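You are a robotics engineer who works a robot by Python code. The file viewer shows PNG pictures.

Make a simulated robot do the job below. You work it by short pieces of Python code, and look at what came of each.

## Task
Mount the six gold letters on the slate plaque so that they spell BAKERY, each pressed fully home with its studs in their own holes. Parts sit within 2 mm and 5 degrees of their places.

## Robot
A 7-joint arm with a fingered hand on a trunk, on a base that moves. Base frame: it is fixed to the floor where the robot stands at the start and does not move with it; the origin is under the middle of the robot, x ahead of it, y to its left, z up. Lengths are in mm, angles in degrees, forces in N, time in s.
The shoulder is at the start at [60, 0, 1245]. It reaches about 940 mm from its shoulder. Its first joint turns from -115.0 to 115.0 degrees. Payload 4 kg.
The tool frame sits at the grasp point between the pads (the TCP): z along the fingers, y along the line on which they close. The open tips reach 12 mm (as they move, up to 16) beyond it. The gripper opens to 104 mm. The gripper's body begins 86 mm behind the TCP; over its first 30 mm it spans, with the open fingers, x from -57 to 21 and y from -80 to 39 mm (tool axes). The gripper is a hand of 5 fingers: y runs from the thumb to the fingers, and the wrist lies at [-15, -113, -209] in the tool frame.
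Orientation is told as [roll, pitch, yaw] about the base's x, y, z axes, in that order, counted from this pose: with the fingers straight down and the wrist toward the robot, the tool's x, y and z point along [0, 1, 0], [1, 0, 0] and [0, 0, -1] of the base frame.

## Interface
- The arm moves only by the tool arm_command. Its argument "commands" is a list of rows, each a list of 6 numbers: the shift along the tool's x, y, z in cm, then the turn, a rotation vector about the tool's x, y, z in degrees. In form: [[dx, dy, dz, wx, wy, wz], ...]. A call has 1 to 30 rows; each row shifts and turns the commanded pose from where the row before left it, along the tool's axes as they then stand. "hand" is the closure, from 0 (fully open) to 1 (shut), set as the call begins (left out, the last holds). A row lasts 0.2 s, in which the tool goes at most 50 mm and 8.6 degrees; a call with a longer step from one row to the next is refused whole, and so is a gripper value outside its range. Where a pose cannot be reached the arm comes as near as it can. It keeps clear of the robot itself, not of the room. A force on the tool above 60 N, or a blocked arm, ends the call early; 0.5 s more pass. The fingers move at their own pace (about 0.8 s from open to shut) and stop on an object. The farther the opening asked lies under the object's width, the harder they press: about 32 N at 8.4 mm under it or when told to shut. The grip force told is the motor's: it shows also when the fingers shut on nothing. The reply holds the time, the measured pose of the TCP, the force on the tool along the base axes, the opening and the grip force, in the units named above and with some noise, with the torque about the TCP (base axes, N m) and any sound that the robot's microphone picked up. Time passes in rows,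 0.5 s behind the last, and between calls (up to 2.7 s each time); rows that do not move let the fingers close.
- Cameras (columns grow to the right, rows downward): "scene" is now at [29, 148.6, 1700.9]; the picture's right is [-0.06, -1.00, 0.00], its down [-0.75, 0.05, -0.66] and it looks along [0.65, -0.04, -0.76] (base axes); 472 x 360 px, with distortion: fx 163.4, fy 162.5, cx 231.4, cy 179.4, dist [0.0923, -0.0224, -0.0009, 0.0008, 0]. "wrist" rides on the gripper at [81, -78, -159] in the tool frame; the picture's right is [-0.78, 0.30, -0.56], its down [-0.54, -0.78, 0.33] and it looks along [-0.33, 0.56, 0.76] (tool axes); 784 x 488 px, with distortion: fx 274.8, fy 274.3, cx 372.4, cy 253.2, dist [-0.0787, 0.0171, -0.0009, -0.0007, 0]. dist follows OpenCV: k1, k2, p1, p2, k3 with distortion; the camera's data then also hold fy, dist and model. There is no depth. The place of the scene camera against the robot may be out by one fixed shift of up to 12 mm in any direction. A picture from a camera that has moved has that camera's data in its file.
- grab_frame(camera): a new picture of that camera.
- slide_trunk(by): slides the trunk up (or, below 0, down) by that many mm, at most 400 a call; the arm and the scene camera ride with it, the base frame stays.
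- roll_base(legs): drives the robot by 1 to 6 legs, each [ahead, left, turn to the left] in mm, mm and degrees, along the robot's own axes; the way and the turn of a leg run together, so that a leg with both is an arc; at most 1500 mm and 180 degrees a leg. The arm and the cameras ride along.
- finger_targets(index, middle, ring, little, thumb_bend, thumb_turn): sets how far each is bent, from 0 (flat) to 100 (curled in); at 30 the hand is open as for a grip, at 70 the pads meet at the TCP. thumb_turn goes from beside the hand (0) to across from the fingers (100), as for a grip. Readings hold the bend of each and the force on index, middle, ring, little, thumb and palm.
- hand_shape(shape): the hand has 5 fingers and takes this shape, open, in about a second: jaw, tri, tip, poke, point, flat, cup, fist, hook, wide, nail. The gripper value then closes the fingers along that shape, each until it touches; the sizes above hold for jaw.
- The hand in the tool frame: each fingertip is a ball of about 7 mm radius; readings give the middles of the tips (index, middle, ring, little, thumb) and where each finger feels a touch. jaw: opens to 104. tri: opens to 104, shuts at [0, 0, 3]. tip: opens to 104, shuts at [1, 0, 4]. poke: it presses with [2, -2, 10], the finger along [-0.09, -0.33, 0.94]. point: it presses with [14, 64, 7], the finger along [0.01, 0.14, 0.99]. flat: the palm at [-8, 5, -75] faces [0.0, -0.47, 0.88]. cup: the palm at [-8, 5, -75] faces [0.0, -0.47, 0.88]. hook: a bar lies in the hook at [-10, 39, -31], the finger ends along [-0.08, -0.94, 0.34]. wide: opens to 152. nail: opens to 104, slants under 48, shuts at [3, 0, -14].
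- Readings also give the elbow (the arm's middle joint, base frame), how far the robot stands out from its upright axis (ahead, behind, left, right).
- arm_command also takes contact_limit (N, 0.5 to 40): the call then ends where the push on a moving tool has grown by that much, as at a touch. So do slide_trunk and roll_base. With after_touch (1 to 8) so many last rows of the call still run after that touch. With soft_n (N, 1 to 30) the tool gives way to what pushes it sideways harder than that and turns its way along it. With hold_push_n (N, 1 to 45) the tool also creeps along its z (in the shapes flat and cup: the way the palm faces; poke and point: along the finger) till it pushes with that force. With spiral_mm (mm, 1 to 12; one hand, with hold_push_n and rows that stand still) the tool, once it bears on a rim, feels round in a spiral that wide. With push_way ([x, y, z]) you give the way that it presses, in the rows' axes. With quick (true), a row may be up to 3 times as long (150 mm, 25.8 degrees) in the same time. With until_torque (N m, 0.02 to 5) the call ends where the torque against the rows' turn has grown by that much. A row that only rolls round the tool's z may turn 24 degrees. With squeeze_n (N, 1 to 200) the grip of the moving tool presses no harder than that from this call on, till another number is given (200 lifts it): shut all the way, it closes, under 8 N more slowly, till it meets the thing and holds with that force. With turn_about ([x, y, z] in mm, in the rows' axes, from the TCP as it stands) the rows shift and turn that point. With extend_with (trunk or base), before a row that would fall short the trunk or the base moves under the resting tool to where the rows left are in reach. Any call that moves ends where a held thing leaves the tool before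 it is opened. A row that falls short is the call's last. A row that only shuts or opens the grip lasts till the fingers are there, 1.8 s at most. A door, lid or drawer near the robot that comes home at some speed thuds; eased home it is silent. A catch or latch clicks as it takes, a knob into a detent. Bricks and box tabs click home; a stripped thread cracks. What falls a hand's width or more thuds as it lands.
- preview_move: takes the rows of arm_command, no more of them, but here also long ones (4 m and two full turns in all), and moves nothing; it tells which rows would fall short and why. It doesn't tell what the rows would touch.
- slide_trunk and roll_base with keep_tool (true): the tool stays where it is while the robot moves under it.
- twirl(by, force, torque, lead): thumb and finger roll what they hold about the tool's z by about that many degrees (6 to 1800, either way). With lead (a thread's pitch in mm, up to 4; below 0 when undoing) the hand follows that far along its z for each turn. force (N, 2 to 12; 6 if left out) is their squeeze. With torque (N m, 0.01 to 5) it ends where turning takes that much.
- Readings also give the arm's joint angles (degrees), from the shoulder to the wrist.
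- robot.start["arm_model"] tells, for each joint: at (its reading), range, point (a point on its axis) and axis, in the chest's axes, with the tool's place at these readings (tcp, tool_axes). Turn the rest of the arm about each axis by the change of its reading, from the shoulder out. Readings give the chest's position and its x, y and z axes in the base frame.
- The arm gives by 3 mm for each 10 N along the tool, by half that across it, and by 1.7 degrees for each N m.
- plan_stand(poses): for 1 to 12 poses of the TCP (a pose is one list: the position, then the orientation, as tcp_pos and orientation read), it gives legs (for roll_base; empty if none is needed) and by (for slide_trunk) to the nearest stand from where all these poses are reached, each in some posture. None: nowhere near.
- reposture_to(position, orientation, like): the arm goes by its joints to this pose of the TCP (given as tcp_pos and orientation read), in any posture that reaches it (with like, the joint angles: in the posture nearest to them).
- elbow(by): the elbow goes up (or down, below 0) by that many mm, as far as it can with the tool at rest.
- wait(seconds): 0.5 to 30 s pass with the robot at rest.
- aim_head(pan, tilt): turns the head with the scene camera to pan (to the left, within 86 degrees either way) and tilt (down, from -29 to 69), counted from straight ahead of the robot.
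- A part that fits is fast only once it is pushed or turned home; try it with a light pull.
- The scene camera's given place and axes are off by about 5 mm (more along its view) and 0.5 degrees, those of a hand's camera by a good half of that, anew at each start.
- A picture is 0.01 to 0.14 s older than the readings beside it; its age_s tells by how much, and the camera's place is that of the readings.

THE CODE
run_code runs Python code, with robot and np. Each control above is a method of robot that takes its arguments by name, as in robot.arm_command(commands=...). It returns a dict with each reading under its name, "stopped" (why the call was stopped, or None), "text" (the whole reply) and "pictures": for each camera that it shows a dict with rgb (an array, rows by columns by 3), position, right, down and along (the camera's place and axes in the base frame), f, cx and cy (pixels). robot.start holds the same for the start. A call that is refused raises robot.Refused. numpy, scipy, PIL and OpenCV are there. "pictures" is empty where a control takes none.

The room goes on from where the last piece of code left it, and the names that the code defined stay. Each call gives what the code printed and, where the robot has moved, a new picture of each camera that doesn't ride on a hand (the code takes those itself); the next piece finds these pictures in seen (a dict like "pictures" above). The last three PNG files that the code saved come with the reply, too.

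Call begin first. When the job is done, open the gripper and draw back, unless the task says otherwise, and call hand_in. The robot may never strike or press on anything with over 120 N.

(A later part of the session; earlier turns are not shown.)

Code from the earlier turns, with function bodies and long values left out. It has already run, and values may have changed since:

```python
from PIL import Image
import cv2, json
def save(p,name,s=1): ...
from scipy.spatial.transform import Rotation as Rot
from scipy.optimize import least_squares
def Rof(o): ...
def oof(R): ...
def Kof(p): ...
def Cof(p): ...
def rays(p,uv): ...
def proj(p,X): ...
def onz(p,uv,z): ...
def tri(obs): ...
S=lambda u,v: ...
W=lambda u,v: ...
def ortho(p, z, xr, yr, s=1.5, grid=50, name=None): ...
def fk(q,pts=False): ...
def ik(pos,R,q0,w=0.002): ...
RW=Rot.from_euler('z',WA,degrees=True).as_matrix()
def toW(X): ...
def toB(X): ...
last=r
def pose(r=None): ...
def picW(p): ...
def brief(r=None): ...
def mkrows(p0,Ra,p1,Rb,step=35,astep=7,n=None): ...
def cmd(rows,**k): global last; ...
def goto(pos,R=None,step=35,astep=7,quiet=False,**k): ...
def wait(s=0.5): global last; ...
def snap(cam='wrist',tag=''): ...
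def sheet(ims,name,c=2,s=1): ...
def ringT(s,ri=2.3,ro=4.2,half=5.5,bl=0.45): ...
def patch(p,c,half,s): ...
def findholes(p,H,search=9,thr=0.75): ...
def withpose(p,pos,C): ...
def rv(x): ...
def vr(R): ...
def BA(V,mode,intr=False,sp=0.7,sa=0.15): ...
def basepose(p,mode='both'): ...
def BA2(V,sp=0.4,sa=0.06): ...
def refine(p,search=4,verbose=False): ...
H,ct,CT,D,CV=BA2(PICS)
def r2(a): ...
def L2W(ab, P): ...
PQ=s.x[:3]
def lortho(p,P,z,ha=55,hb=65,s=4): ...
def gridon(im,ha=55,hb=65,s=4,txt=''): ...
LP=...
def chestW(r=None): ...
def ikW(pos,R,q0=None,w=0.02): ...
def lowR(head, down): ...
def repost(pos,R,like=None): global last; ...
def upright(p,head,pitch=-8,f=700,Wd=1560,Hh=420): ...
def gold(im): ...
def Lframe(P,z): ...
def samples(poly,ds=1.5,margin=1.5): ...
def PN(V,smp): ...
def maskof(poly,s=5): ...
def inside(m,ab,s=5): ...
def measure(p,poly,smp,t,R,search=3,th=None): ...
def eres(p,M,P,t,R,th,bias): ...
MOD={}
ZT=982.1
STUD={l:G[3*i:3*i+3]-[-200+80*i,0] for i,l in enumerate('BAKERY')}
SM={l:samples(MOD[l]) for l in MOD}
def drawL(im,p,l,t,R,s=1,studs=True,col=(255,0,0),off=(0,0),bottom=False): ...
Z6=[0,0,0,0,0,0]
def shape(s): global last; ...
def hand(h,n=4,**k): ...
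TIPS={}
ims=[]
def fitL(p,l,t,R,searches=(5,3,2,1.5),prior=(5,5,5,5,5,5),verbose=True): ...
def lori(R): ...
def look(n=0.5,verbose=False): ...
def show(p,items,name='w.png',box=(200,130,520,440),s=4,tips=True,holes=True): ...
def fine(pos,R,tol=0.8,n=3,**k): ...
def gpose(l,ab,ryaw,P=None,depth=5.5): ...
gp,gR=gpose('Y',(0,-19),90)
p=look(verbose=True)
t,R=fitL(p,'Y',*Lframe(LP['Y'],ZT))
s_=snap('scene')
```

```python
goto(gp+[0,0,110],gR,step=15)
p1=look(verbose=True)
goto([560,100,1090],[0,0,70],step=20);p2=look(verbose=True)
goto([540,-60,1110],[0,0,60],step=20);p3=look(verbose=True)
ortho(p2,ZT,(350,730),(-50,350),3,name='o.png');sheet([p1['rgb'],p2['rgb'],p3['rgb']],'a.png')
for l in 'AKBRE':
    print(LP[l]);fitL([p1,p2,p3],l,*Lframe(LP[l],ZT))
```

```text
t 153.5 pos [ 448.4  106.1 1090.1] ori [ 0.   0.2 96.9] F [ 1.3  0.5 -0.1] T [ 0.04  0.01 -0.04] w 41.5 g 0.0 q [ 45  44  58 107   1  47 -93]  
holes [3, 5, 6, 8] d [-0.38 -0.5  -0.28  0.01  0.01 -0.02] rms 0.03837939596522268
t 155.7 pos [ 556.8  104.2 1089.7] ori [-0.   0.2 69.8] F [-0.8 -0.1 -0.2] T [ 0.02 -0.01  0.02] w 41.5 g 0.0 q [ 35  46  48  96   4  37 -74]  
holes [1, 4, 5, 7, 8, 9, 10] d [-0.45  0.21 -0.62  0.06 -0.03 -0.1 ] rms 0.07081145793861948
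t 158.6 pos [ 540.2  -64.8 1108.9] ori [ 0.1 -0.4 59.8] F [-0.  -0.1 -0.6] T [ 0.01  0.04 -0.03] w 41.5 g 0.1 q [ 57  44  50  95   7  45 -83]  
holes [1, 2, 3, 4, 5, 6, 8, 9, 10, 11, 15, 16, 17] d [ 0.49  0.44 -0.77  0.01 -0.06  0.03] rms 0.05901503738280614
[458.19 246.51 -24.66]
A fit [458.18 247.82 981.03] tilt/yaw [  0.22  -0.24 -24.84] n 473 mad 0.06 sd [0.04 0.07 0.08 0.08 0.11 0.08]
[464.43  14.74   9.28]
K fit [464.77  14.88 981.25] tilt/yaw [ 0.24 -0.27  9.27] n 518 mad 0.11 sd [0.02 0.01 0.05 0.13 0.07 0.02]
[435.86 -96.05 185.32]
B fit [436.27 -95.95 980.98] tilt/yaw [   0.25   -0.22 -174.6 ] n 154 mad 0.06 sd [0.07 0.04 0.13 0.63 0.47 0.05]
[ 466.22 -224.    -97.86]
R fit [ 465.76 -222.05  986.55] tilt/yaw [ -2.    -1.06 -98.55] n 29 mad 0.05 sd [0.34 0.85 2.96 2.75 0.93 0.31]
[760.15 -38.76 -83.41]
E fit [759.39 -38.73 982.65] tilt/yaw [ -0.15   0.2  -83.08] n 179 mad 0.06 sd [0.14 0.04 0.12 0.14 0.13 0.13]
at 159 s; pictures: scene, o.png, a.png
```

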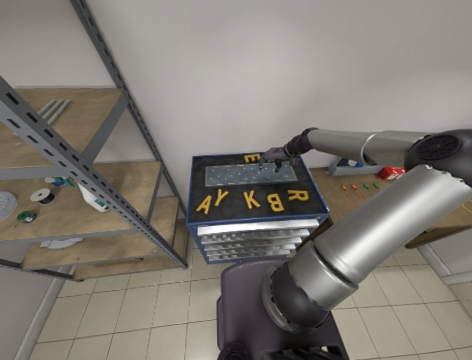

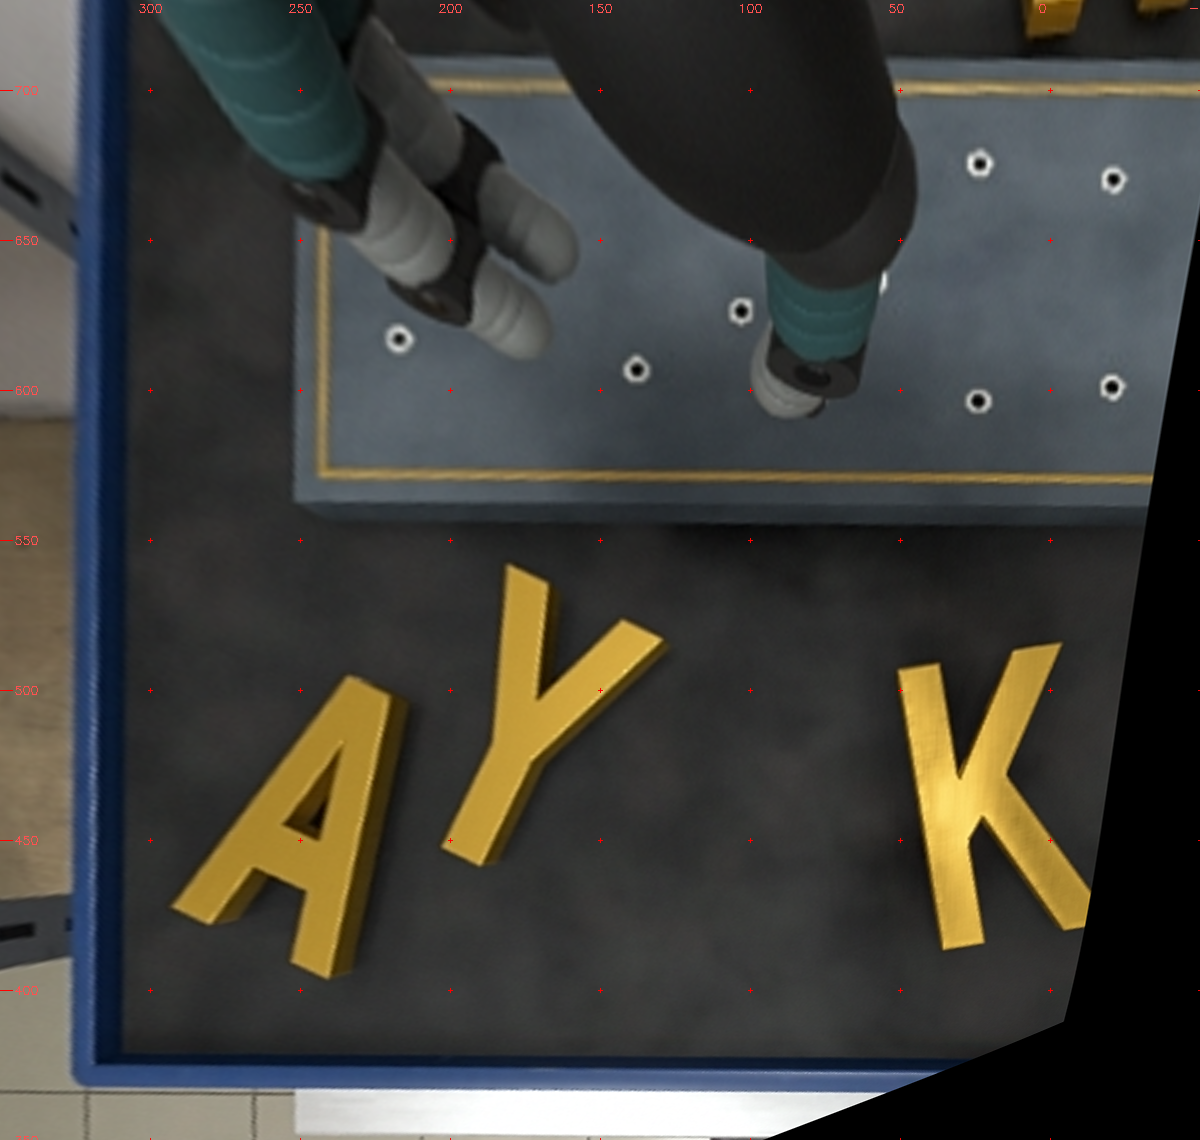

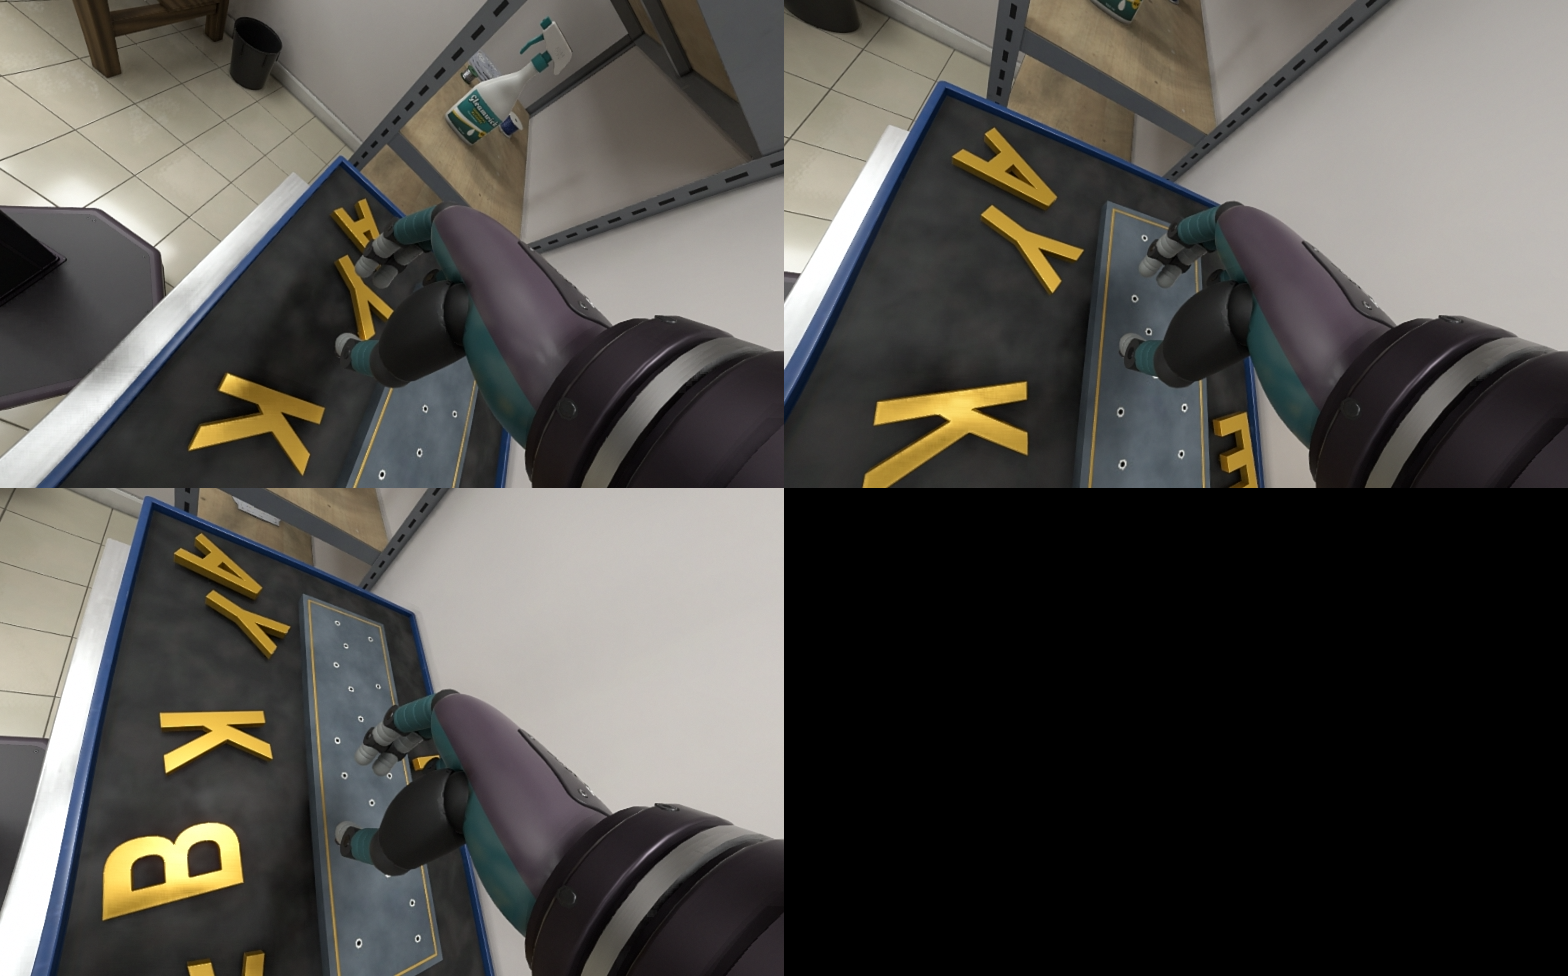

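```python
def level(t,R): return np.r_[t[:2],lori(R)[2]]
t,R=fitL([p2,p3],'Y',*Lframe([486,173,-25],ZT),searches=(8,5,3,2,1.5),prior=(5,5,1,.3,.3,5));LP['Y']=level(t,R)
gp,gR=gpose('Y',(0,-19),90)
goto(gp+[0,0,100],gR,hand=0.7,step=20)
p=look(verbose=True);t,R=fitL(p,'Y',*Lframe(LP['Y'],ZT),prior=(5,5,1,.3,.3,5))
goto(gp+[0,0,30],gR,step=6,contact_limit=5)
p=look(verbose=True);t,R=fitL(p,'Y',*Lframe(LP['Y'],ZT),prior=(5,5,1,.3,.3,5));print(LP['Y'],p['T'],gp)
show(p,[('Y',t,R)]);
```

```text
Y fit [487.13 175.99 981.41] tilt/yaw [  0.11   0.03 -25.84] n 340 mad 0.06 sd [0.03 0.05 0.07 0.15 0.1  0.06]
t 162.4 pos [ 470.7  185.6 1079.2] ori [-0.2  0.2 64.4] F [-0.4  0.7 -0.2] T [ 0.03 -0.   -0.05] w 32.2 g 0.0 q [ 29  36  49 114  10  18 -64]  
holes [3, 5, 6, 7, 8] d [ 0.53  0.33 -0.14  0.08 -0.02  0.01] rms 0.02921989520448885
Y fit [487.   175.88 982.29] tilt/yaw [  0.11   0.05 -26.  ] n 132 mad 0.07 sd [0.18 0.07 0.39 0.27 0.23 0.09]
t 166.2 pos [ 470.6  184.7 1012.3] ori [ 0.   0.2 64.3] F [1.  0.5 0.3] T [-0.02  0.04  0.03] w 32.2 g 0.0 q [ 26  46  45 114   6   9 -67]  
holes [4, 6, 7] d [ 0.16 -0.52 -0.32  0.    0.01 -0.01] rms 0.02879838525853656
Y fit [485.81 175.03 984.93] tilt/yaw [ -0.18   0.05 -25.66] n 78 mad 0.05 sd [0.25 0.15 0.62 0.33 0.32 0.12]
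[487.13 175.99 -25.84] [ 470.76  183.7  1011.93] [470.03 184.27 980.4 ]
at 167 s; pictures: scene, w.png
```

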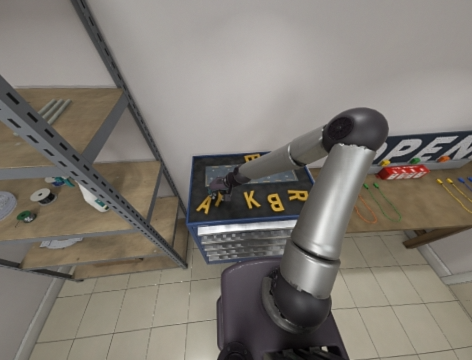

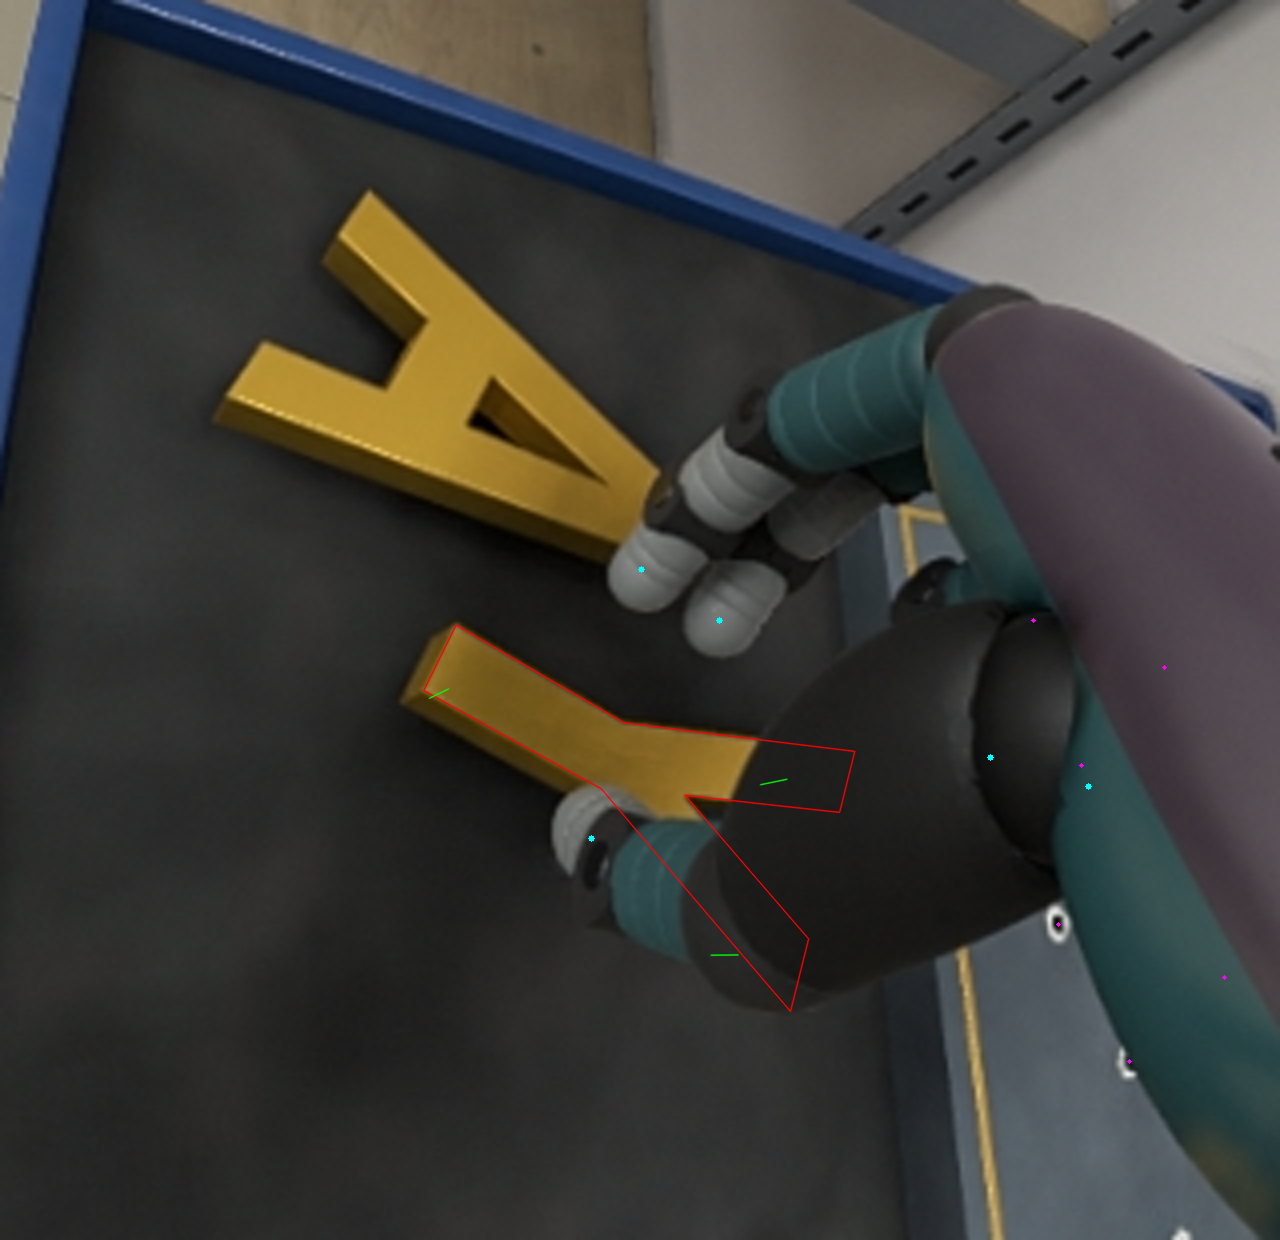

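```python
def fitD(p,l,t,R,ref=None,searches=(4,2.5,1.5),prior=(3,3,2,3,3,5),verbose=True):
    P,N=PN(np.vstack(MOD[l]),SM[l]);t0,Rz=t.copy(),R.copy();x=np.zeros(6);pr=np.array(prior,float)
    for se in searches:
        M=measure(p,MOD[l],SM[l],t,R,search=se)
        keys=list(zip(M[0].tolist(),M[1].tolist()))
        b=np.array([ref.get(k,0.) if ref else 0. for k in keys]);w=np.array([1. if (not ref or k in ref) else .35 for k in keys])
        def f(x): return np.r_[(eres(p,M,P,t0+x[:3],rv(x[3:])@Rz,12.2,(.12,0.))-b)*w/.2,x/pr]
        s=least_squares(f,x,loss=lambda z:np.where(np.arange(len(z))<len(z)-6,np.array([np.log1p(z),1/(1+z),-1/(1+z)**2]),np.array([z,np.ones_like(z),0*z])),f_scale=max(1.2,se));x=s.x;t=t0+x[:3];R=rv(x[3:])@Rz
    e=eres(p,M,P,t,R,12.2,(.12,0.))
    sd=np.sqrt(np.diag(np.linalg.pinv(s.jac.T@s.jac)))
    if verbose: print(l,'fit',t,'tilt/yaw',lori(R),'n',len(e),'mad',(np.median(np.abs(e-b))).round(2) if len(e) else None,'sd',sd)
    return t,R,{k:v for k,v in zip(keys,e) if abs(v)<.9}
FLAT=(4,4,.02,.02,.02,5)
def rel(p,t,R): return (t-p['T'])@p['RT'],p['RT'].T@R
def absl(p,rl): return p['T']+p['RT']@rl[0],p['RT']@rl[1]
def fing(): print('tips',last['fingertips'],'ff',last['finger forces'],{k:v for k,v in last.items() if 'touch' in k})
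goto(gp,gR,step=4,contact_limit=4)
p=look(verbose=True);t,R,REF=fitD(p,'Y',*Lframe(LP['Y'],ZT),prior=FLAT);print(p['T'],gp);RL=rel(p,t,R);print(RL[0])
show(p,[('Y',t,R)]);
```

```text
t 168.8 pos [468.9 183.1 978.6] ori [-0.3 -0.3 63.9] F [0.3 0.8 1.6] T [-0.02 -0.02  0.01] w 32.2 g 0.0 q [ 25  52  43 115   4   4 -68]  
Y fit [486.59 175.18 982.11] tilt/yaw [ -0.01   0.   -25.81] n 79 mad 0.18 sd [0.05 0.04 0.02 0.02 0.02 0.09]
[468.86 182.35 978.64] [470.03 184.27 980.4 ]
[-19.09   1.39  -3.38]
at 169 s; pictures: scene, w.png
```

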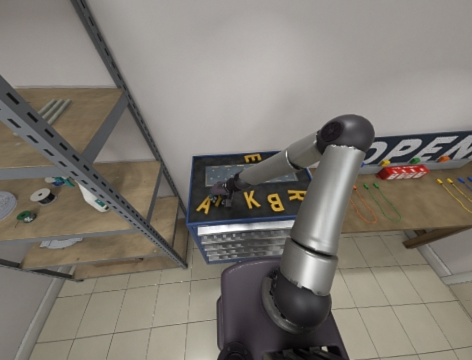

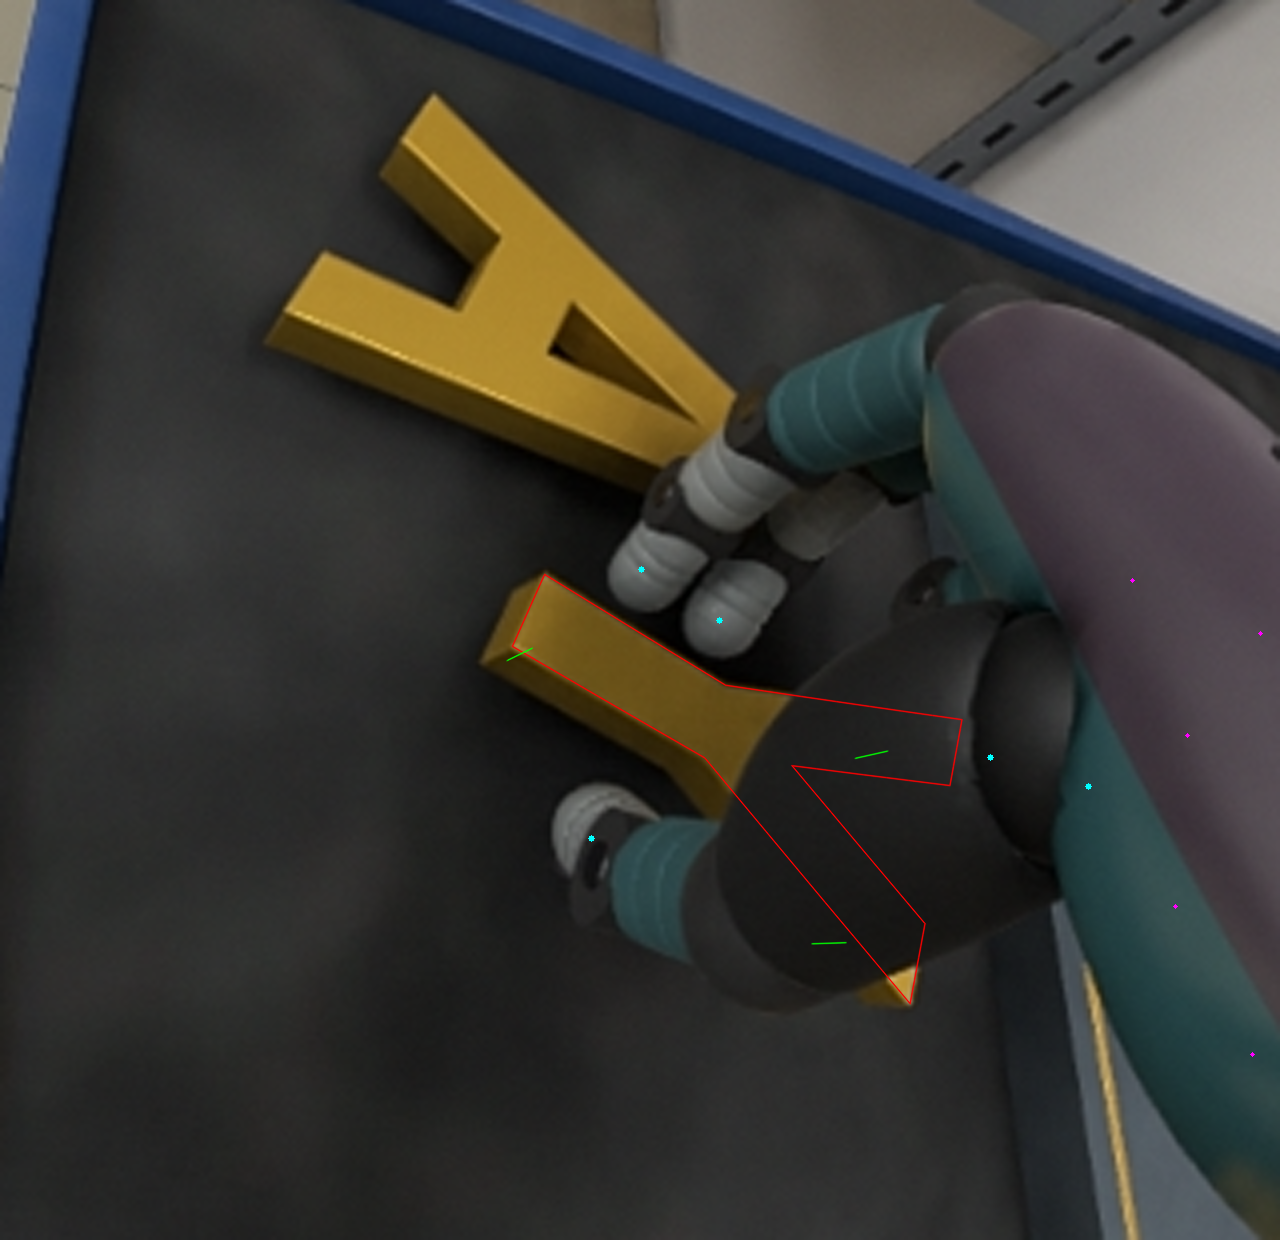

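```python
def nudge(d,drot=(0,0,0),n=2,about=None,**k):
    # shift by d (W axes) and turn by drot (deg, W axes) from the commanded pose
    p0,Ra=pose();Rb=rv(drot)@Ra;p1=p0+np.array(d,float)
    if about is not None: p1=p1+(rv(drot)@(p0-about)+about-p0)
    return cmd(mkrows(p0,Ra,p1,Rb,n=n),**k)
nudge(np.r_[(RL[0][1]*p['RT'][:,1])[:2],1.5]);brief()
p=look(verbose=True);t,R,REF=fitD(p,'Y',*Lframe(LP['Y'],ZT),prior=FLAT);RL0=rel(p,t,R);print(p['T'],RL0[0])
r=hand(1.0,n=6,squeeze_n=18);brief();fing()
p=look();t,R,_=fitD(p,'Y',*absl(p,RL0),ref=REF);RL=rel(p,t,R);print(RL[0],vr(RL0[1].T@RL[1]))
show(p,[('Y',t,R)]);
```

```text
t 170.2 pos [471.8 183.9 981.3] ori [-0.3 -0.3 63.9] F [-0.6 -0.6 -0.1] T [ 0.01 -0.03  0.01] w 32.2 g 0.0 q [ 25  52  43 114   4   4 -68]  
Y fit [486.73 175.58 982.1 ] tilt/yaw [ -0.     0.   -25.73] n 78 mad 0.14 sd [0.04 0.04 0.02 0.02 0.02 0.08]
[470.95 183.63 980.49] [-17.72  -0.27  -1.54]
t 172.9 pos [470.6 184.8 980.3] ori [-0.2 -0.3 63.9] F [-1.1 -0.2  0.4] T [-0.01  0.04 -0.01] w 9.8 g 18.0 q [ 25  52  43 114   4   4 -68]  
tips [[7.7, 10.1, 3.4], [-10.8, 10.7, 3.6], [-25.0, -7.4, -62.0], [-35.3, -7.7, -68.2], [0.1, -13.8, 1.5]] ff [9.1, 7.2, 0.0, 0.1, 16.1, 0.0] {'touch': [[7.8, 5.2, 3.9], [-10.1, 5.1, 3.0], None, None, [-0.8, -10.3, 1.6]]}
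Y fit [486.33 174.38 981.84] tilt/yaw [ -2.31  -0.74 -27.72] n 56 mad 0.07 sd [0.46 0.31 0.93 1.29 0.56 0.33]
[-18.71  -1.95  -1.47] [ 0.81 -2.35 -1.98]
at 173 s; pictures: scene, w.png
```

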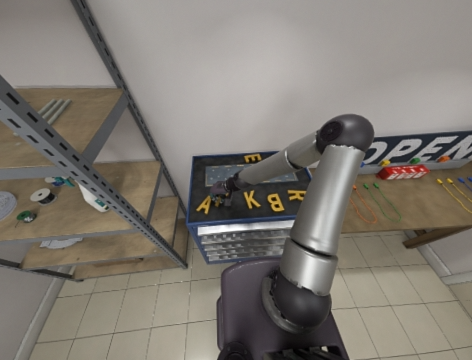

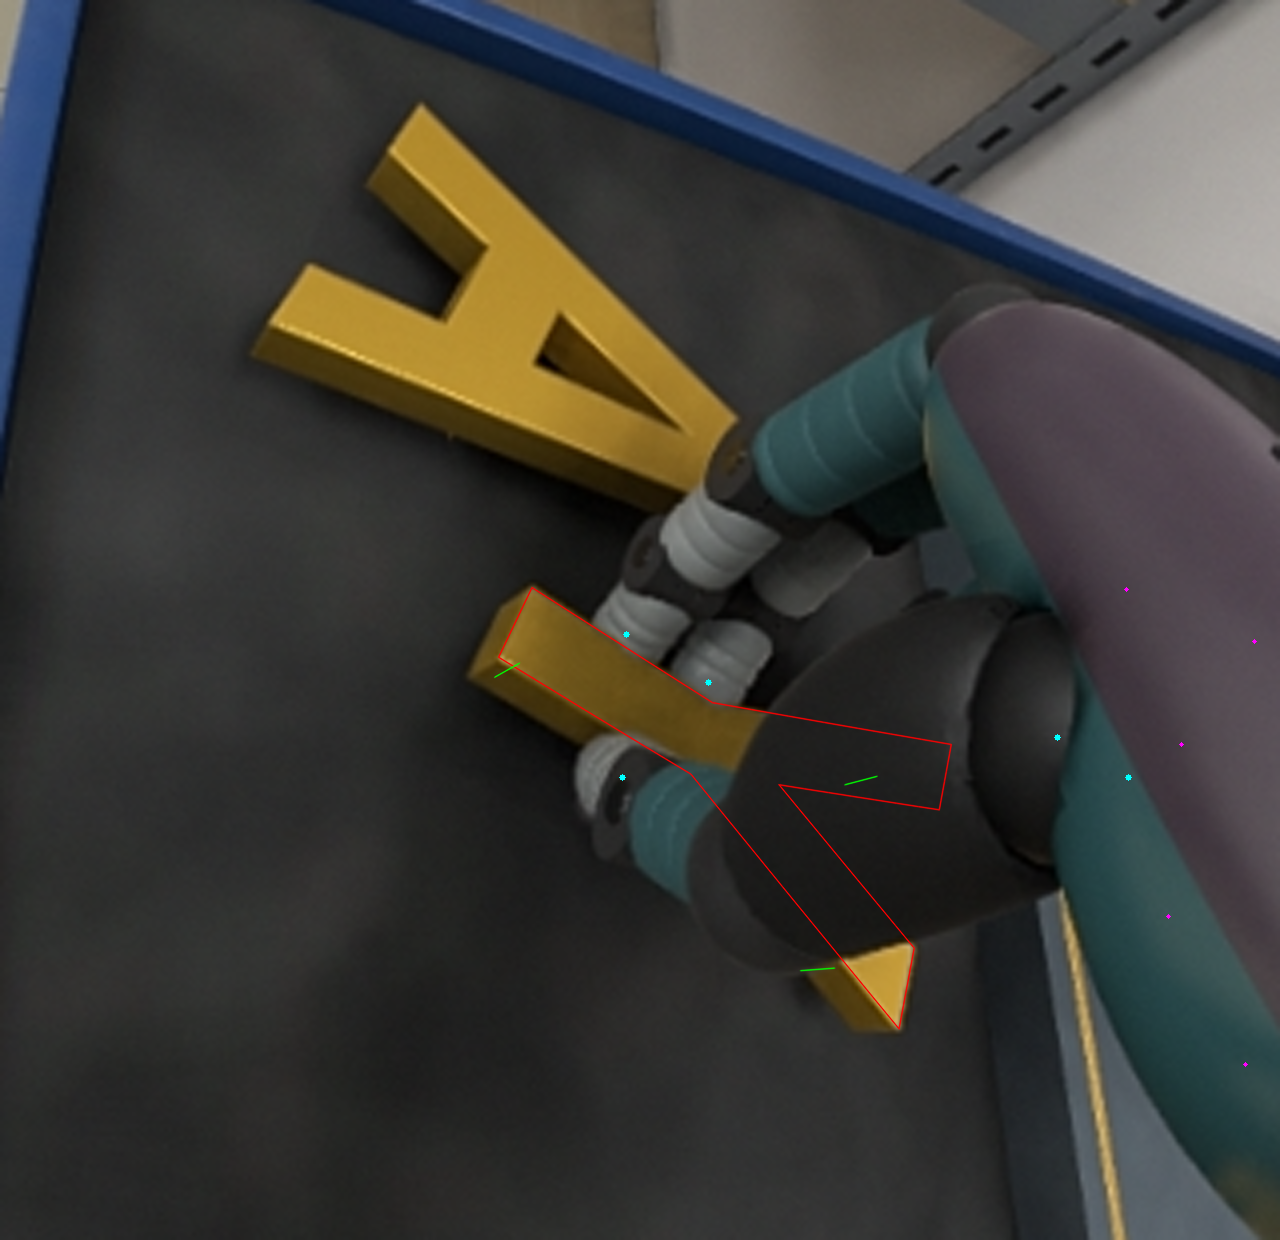

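```python
f0=np.array(last['mean force'])
nudge([0,0,12],n=4);nudge([0,0,40],n=5);brief();fing()
p=look(1.5);print(np.array(last['mean force']),f0)
t,R,_=fitD(p,'Y',*absl(p,RL),ref=REF,prior=(2,2,1.5,6,6,5));RL=rel(p,t,R);print(RL[0],vr(RL0[1].T@RL[1]))
show(p,[('Y',t,R)],box=(280,230,460,410),s=7);
```

```text
t 176.3 pos [ 472.9  184.7 1033.2] ori [-0.2 -0.3 63.9] F [ 0.6 -0.2 -0.8] T [0.03 0.02 0.  ] w 9.1 g 17.8 q [ 27  43  47 115   6  11 -65]  
tips [[7.7, 10.1, 3.4], [-10.8, 10.7, 3.6], [-25.5, -4.7, -64.7], [-36.7, -6.8, -70.0], [0.1, -13.8, 1.5]] ff [9.5, 7.2, 0.0, 0.0, 16.4, 0.0] {'touch': [[8.2, 5.5, 3.6], [-10.4, 5.6, 2.8], None, None, [-0.8, -8.6, 3.2]]}
[ 0.06 -0.11 -0.18] [-0.54  0.15  0.46]
Y fit [ 488.22  174.56 1034.99] tilt/yaw [ -1.36  -0.42 -24.16] n 52 mad 0.1 sd [0.5  0.32 1.02 1.33 0.53 0.32]
[-19.    -1.78  -1.49] [ 0.47 -1.36  1.57]
at 178 s; pictures: scene, w.png
```

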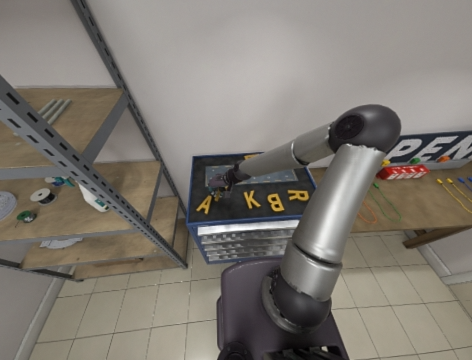

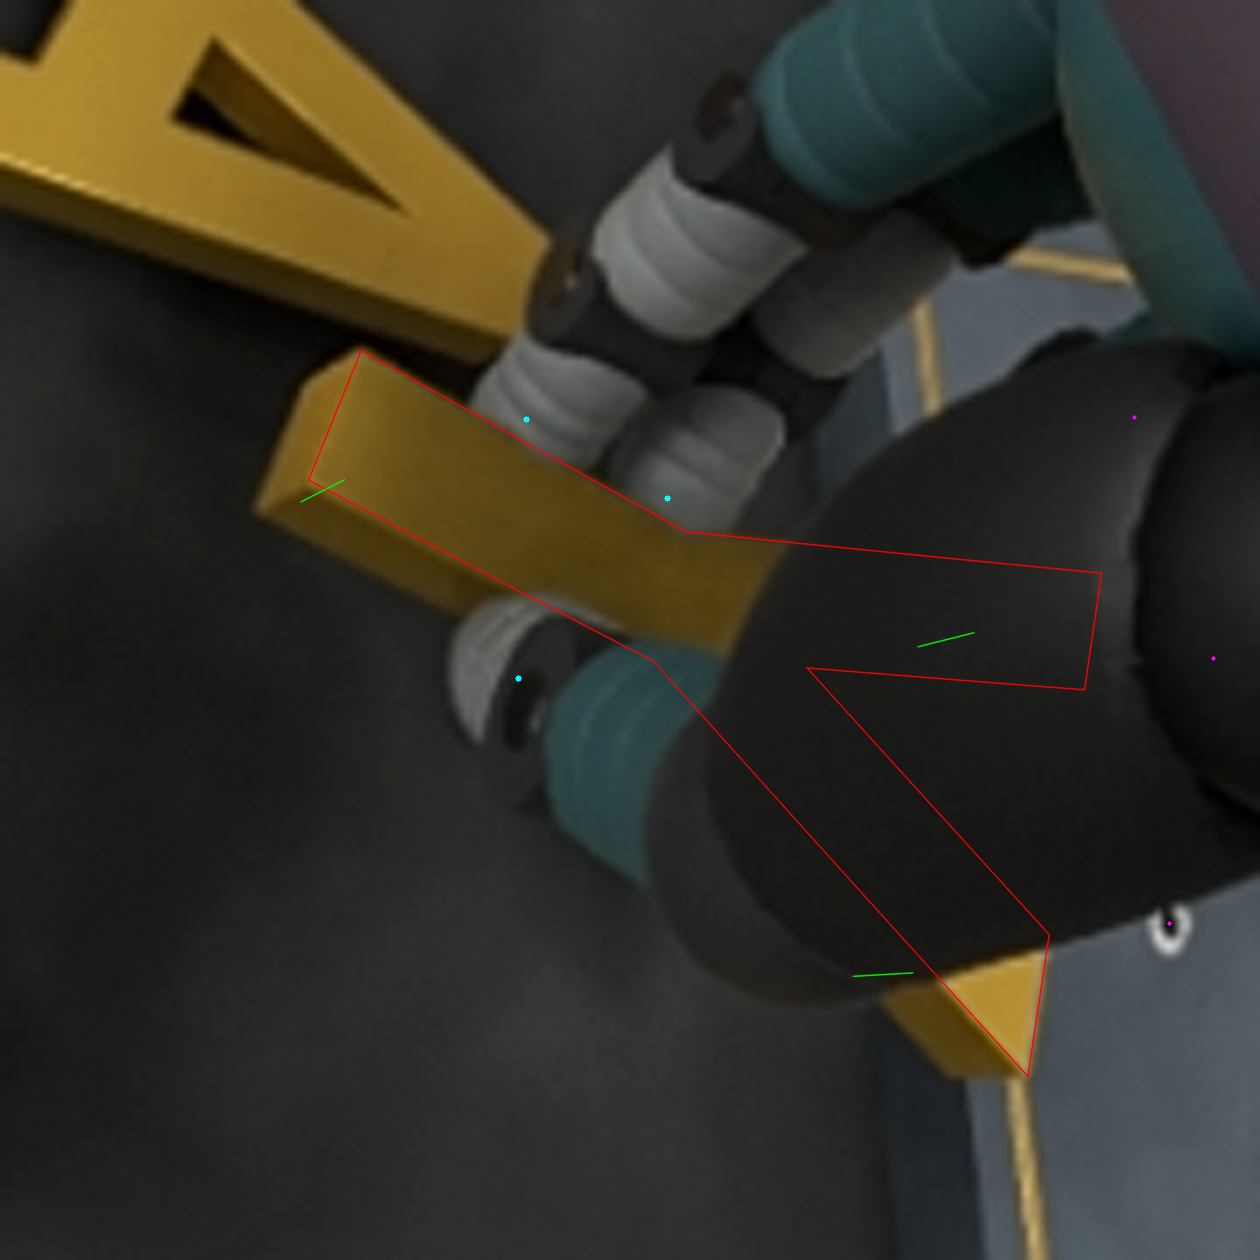

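```python
SL={l:np.r_[L2W([(-200+80*i)*0.9986,0],PQ)[0],PQ[2]] for i,l in enumerate('BAKERY')}
def toolfor(l,z,rl,P=None):
    t,R=Lframe(SL[l] if P is None else P,z);Rt=R@rl[1].T;return t-Rt@rl[0],Rt
def studerr(l,t,R):
    i='BAKERY'.index(l);tips=np.c_[STUD[l],np.full(3,-22.)]@R.T+t
    return tips-H[3*i:3*i+3]
def check(l,prior=(1.5,1.5,.7,2,2,4),box=(230,190,530,450),s=4,name='w.png'):
    global RL,p,t,R
    p=look(verbose=True);t,R,_=fitD(p,l,*absl(p,RL),ref=REF,prior=prior);RL=rel(p,t,R)
    print('in hand',RL[0],vr(RL0[1].T@RL[1]),'\nstud tips - holes',studerr(l,t,R).round(1).tolist(),'meanF',np.array(last['mean force'])@RW)
    show(p,[(l,t,R)],box=box,s=s,name=name)
tp,tR=toolfor('Y',1060,RL);print(ikW(tp,tR),ikW(tp-[0,0,65],tR))
goto(pose()[0]+[0,0,25],step=15)
goto(tp,tR,step=22,astep=4)
tp,tR=toolfor('Y',1016,RL);goto(tp,tR,step=8)
check('Y')
```

```text
(array([  44.15,   71.35,   41.38,   43.95,   -3.06,   86.3 , -109.67]), np.float64(0.03671380751192754)) (array([  43.55,   77.12,   39.86,   43.37,   -4.06,   81.92, -112.76]), np.float64(0.03793080991003482))
t 179.5 pos [ 471.3  183.  1059.4] ori [-0.3 -0.3 63.9] F [-0.3  0.2 -0.4] T [0.01 0.06 0.  ] w 9.7 g 17.7 q [ 28  39  48 115  10  14 -66]  
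t 184.5 pos [ 616.5 -201.4 1054.6] ori [ 0.5 -1.8 88. ] F [ 0.1 -0.  -0.5] T [ 0.02 -0.02 -0.02] w 9.2 g 17.9 q [  45   73   45   44   -7   87 -108]  
t 186.2 pos [ 618.3 -194.5 1016.3] ori [ 0.3 -1.8 87.4] F [-0.3  1.1 -0.6] T [ 0.02  0.   -0.02] w 9.2 g 18.0 q [  45   76   44   45   -7   83 -110]  
holes [6, 7, 8, 9, 10, 11, 13, 17] d [-0.65 -0.33 -0.18 -0.01 -0.03  0.01] rms 0.05104919023675797
Y fit [ 636.81 -198.25 1017.25] tilt/yaw [ 1.24 -0.47 -1.58] n 54 mad 0.07 sd [0.19 0.32 0.57 0.81 0.33 0.24]
in hand [-19.11  -1.84  -1.11] [ 0.9  -0.32  0.62] 
stud tips - holes [[1.4, 2.8, 16.2], [0.6, 2.7, 15.3], [1.0, 4.6, 15.2]] meanF [-0.11 -0.25 -0.38]
at 187 s; pictures: scene, w.png
```

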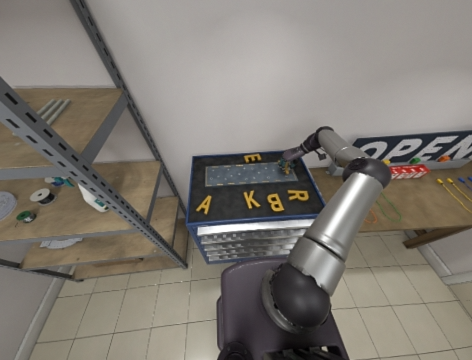

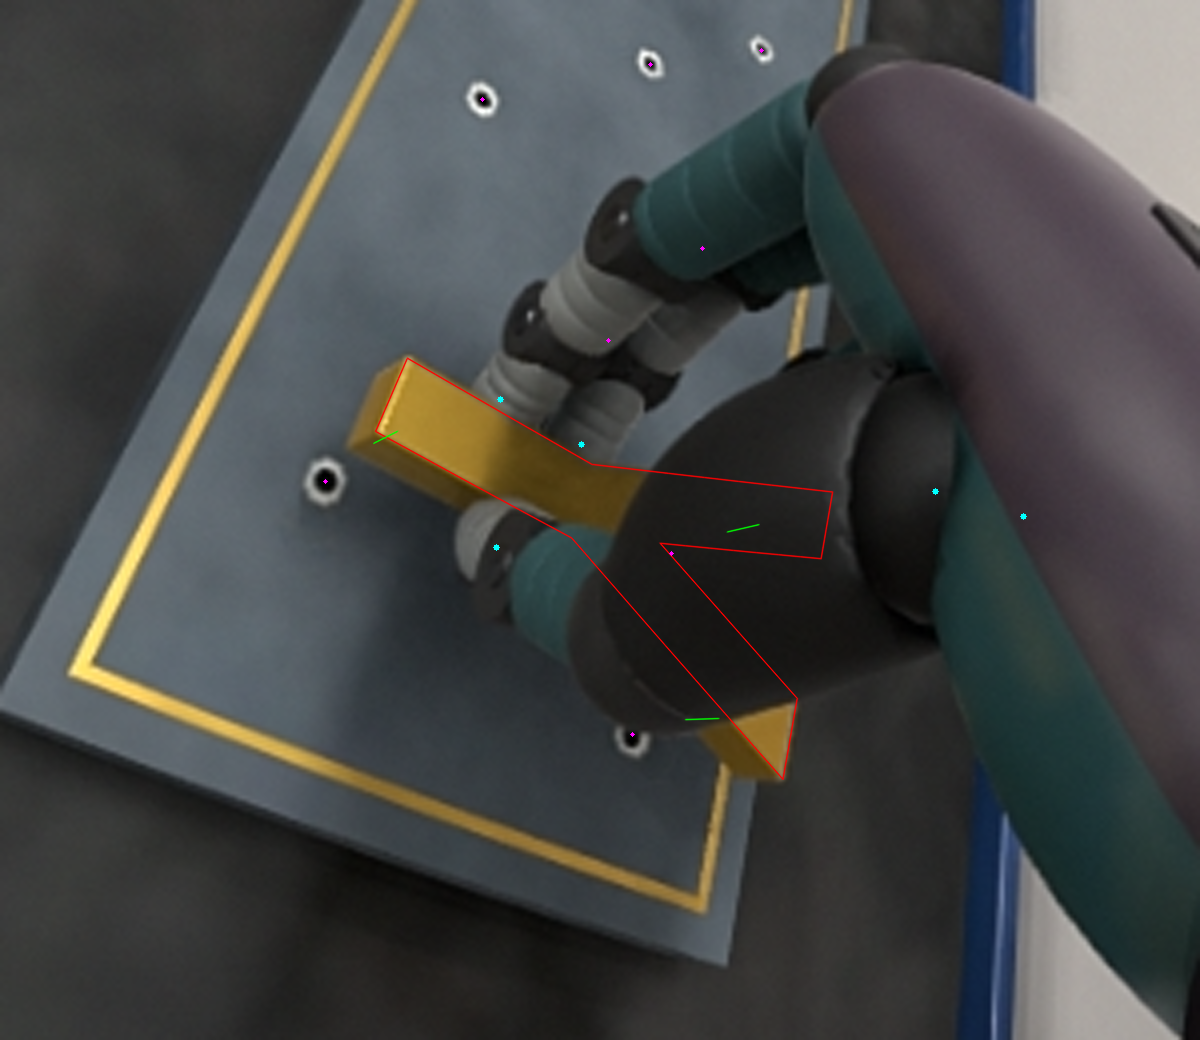

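```python
def servo(l,z,tilt=1.0,n=None,**k):
    tt,Rt=Lframe(SL[l],z);dr=vr(Rt@R.T)*[tilt,tilt,1]
    # keep the studs' centre on target
    c=np.r_[STUD[l].mean(0),-22];cur=t+R@c;tg=tt+Rt@c
    d=tg-cur;print('servo',d,dr)
    nudge(d,dr,n=n or max(2,int(np.linalg.norm(d)/3)),about=cur+(pose()[0]-p['T']),**k);brief()
servo('Y',1008,tilt=.7);check('Y')
servo('Y',1004.5,tilt=.5);check('Y')
```

```text
servo [-0.98 -3.34 -9.36] [-0.86  0.34  1.26]
t 187.8 pos [ 617.1 -199.1 1006.8] ori [ 0.4 -0.8 88.7] F [-0.4  0.4 -0.6] T [ 0.01 -0.   -0.02] w 9.2 g 17.9 q [  44   76   44   43   -8   83 -111]  
holes [6, 7, 8, 9, 10, 11, 13] d [-0.05  0.05  0.98  0.06 -0.06 -0.08] rms 0.04233148440903881
Y fit [ 637.26 -201.06 1007.91] tilt/yaw [-0.25 -0.28 -0.33] n 53 mad 0.06 sd [0.18 0.29 0.55 0.81 0.34 0.22]
in hand [-19.18  -1.77  -0.95] [ 0.92 -0.71  0.54] 
stud tips - holes [[1.4, 0.3, 6.2], [1.4, 0.2, 6.4], [1.3, 0.4, 5.9]] meanF [-0.25  0.3   0.23]
servo [-1.35 -0.26 -3.48] [0.13 0.14 0.02]
t 189.0 pos [ 615.1 -199.  1003.6] ori [ 0.4 -0.7 88.8] F [-0.2  0.2 -0.2] T [ 0.03  0.03 -0.01] w 9.2 g 18.5 q [  44   77   44   44   -8   83 -111]  
holes [6, 7, 8, 9, 10, 11, 13] d [ 0.34 -0.47 -0.37 -0.   -0.01 -0.06] rms 0.03857965892577823
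Y fit [ 634.47 -202.58 1003.9 ] tilt/yaw [-0.44 -1.41 -3.3 ] n 60 mad 0.07 sd [0.17 0.29 0.54 0.85 0.38 0.25]
in hand [-18.85  -2.46  -0.62] [ 2.06 -0.88 -2.38] 
stud tips - holes [[-0.0, -3.5, 2.9], [-2.1, -3.5, 3.2], [-0.9, 0.8, 1.2]] meanF [-0.14 -0.   -0.15]
at 189 s; pictures: scene, w.png
```

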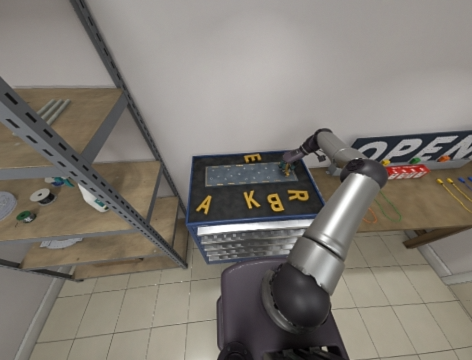

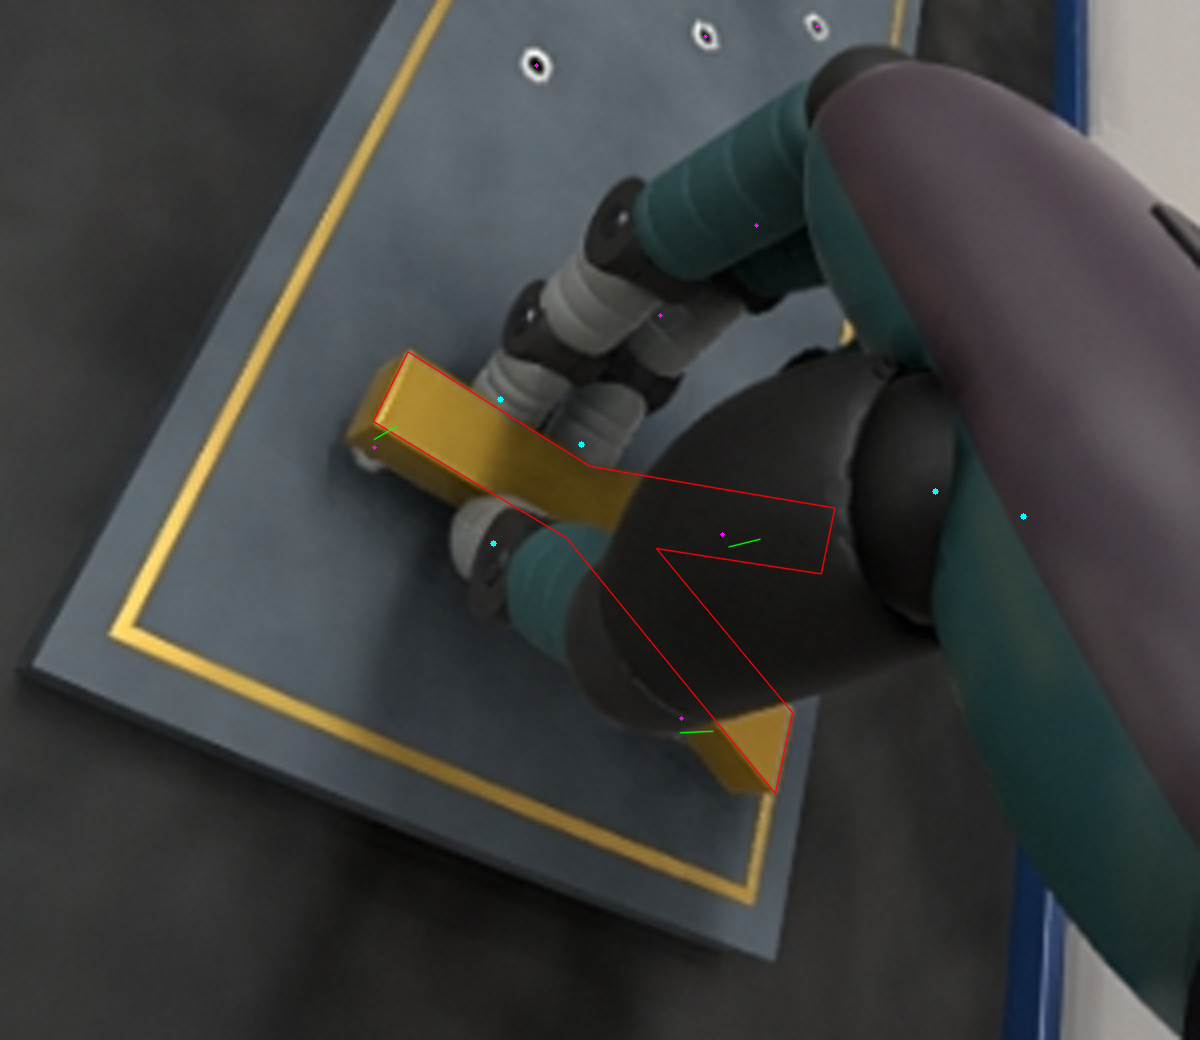

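```python
nudge([0,0,4]);brief()
def watch(l,n=8,dt=.5):
    global RL,p,t,R
    for i in range(n):
        p=look(dt);t,R,_=fitD(p,l,*absl(p,RL),ref=REF,prior=(1.5,1.5,.7,2,2,4),verbose=False);rl=rel(p,t,R)
        print(last['t'],rl[0],vr(RL0[1].T@rl[1]),last['finger forces'],last['gripper_force'],[last['fingertips'][j] for j in(0,1,4)],last['fingertips'][2])
watch('Y',14)
```

```text
t 190.1 pos [ 617.  -200.5 1007.9] ori [ 0.4 -0.7 88.9] F [-0.4 -1.2  0.9] T [ 0.   -0.02  0.01] w 9.1 g 18.1 q [  44   76   44   44   -8   83 -111]  
190.6 [-18.75  -2.57  -0.57] [ 2.32 -0.89 -2.87] [10.0, 5.9, 0.1, 0.1, 15.8, 0.0] 18.1 [[8.1, 9.1, 4.2], [-9.2, 9.1, 2.9], [1.1, -15.4, 1.8]] [-25.5, -4.7, -64.7]
191.1 [-19.18  -2.46  -0.6 ] [ 2.11 -1.07 -2.57] [10.1, 5.9, 0.0, 0.0, 15.9, 0.0] 18.4 [[7.2, 8.8, 4.3], [-9.8, 9.4, 3.2], [0.0, -15.1, 1.9]] [-25.5, -4.7, -64.7]
191.6 [-19.22  -2.42  -0.5 ] [ 2.37 -0.94 -2.71] [10.1, 6.0, 0.0, 0.0, 15.9, 0.0] 17.9 [[7.2, 8.8, 4.3], [-9.8, 9.4, 3.2], [0.0, -15.1, 1.9]] [-25.5, -4.7, -64.7]
192.2 [-19.37  -2.19  -0.48] [ 2.09 -1.32 -2.02] [9.7, 6.6, 0.0, 0.1, 16.1, 0.1] 17.7 [[7.2, 8.8, 4.3], [-9.8, 9.4, 3.2], [0.0, -15.1, 1.9]] [-25.5, -4.7, -64.7]
192.7 [-19.61  -1.87  -0.6 ] [ 1.95 -1.11 -1.01] [9.6, 6.5, 0.0, 0.1, 16.1, 0.0] 18.3 [[7.2, 8.8, 4.3], [-9.8, 9.4, 3.2], [0.0, -15.1, 1.9]] [-25.5, -4.7, -64.7]
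193.2 [-19.61  -1.89  -0.62] [ 1.89 -1.12 -0.99] [9.6, 6.5, 0.0, 0.0, 16.2, 0.0] 18.6 [[7.2, 8.8, 4.3], [-9.8, 9.4, 3.2], [0.0, -15.1, 1.9]] [-25.5, -4.7, -64.7]
193.7 [-19.62  -1.89  -0.66] [ 1.82 -1.15 -0.96] [9.6, 6.6, 0.1, 0.0, 16.1, 0.1] 18.1 [[7.2, 8.8, 4.3], [-9.8, 9.4, 3.2], [0.0, -15.1, 1.9]] [-25.5, -4.7, -64.7]
194.2 [-19.6   -1.87  -0.6 ] [ 1.88 -1.21 -0.98] [9.5, 6.5, 0.1, 0.1, 16.1, 0.0] 18.0 [[7.2, 8.8, 4.3], [-9.8, 9.4, 3.2], [0.0, -15.1, 1.9]] [-25.5, -4.7, -64.7]
194.7 [-19.63  -1.84  -0.56] [ 1.96 -1.08 -0.99] [9.6, 6.5, 0.0, 0.0, 16.0, 0.0] 18.3 [[7.2, 8.8, 4.3], [-9.8, 9.4, 3.2], [0.0, -15.1, 1.9]] [-25.5, -4.7, -64.7]
195.2 [-19.63  -1.84  -0.58] [ 1.78 -1.32 -0.92] [9.6, 6.6, 0.0, 0.1, 16.1, 0.1] 18.3 [[7.2, 8.8, 4.3], [-9.8, 9.4, 3.2], [0.0, -15.1, 1.9]] [-25.5, -4.7, -64.7]
195.7 [-19.61  -1.88  -0.61] [ 1.78 -1.31 -0.95] [9.5, 6.5, 0.1, 0.1, 16.1, 0.1] 17.7 [[7.2, 8.8, 4.3], [-9.8, 9.4, 3.2], [0.0, -15.1, 1.9]] [-25.5, -4.7, -64.7]
196.2 [-19.63  -1.86  -0.58] [ 1.82 -1.22 -0.94] [9.6, 6.5, 0.0, 0.1, 16.1, 0.0] 17.9 [[7.2, 8.8, 4.3], [-9.8, 9.4, 3.2], [0.0, -15.1, 1.9]] [-25.5, -4.7, -64.7]
196.7 [-19.61  -1.87  -0.63] [ 1.86 -1.15 -0.95] [9.6, 6.5, 0.0, 0.1, 16.0, 0.0] 18.0 [[7.2, 8.8, 4.3], [-9.8, 9.4, 3.2], [0.0, -15.1, 1.9]] [-25.5, -4.7, -64.7]
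197.2 [-19.63  -1.87  -0.58] [ 1.92 -1.17 -1.02] [9.6, 6.5, 0.0, 0.0, 16.1, 0.1] 17.6 [[7.2, 8.8, 4.3], [-9.8, 9.4, 3.2], [0.0, -15.1, 1.9]] [-25.5, -4.7, -64.7]
at 197 s; pictures: scene
```

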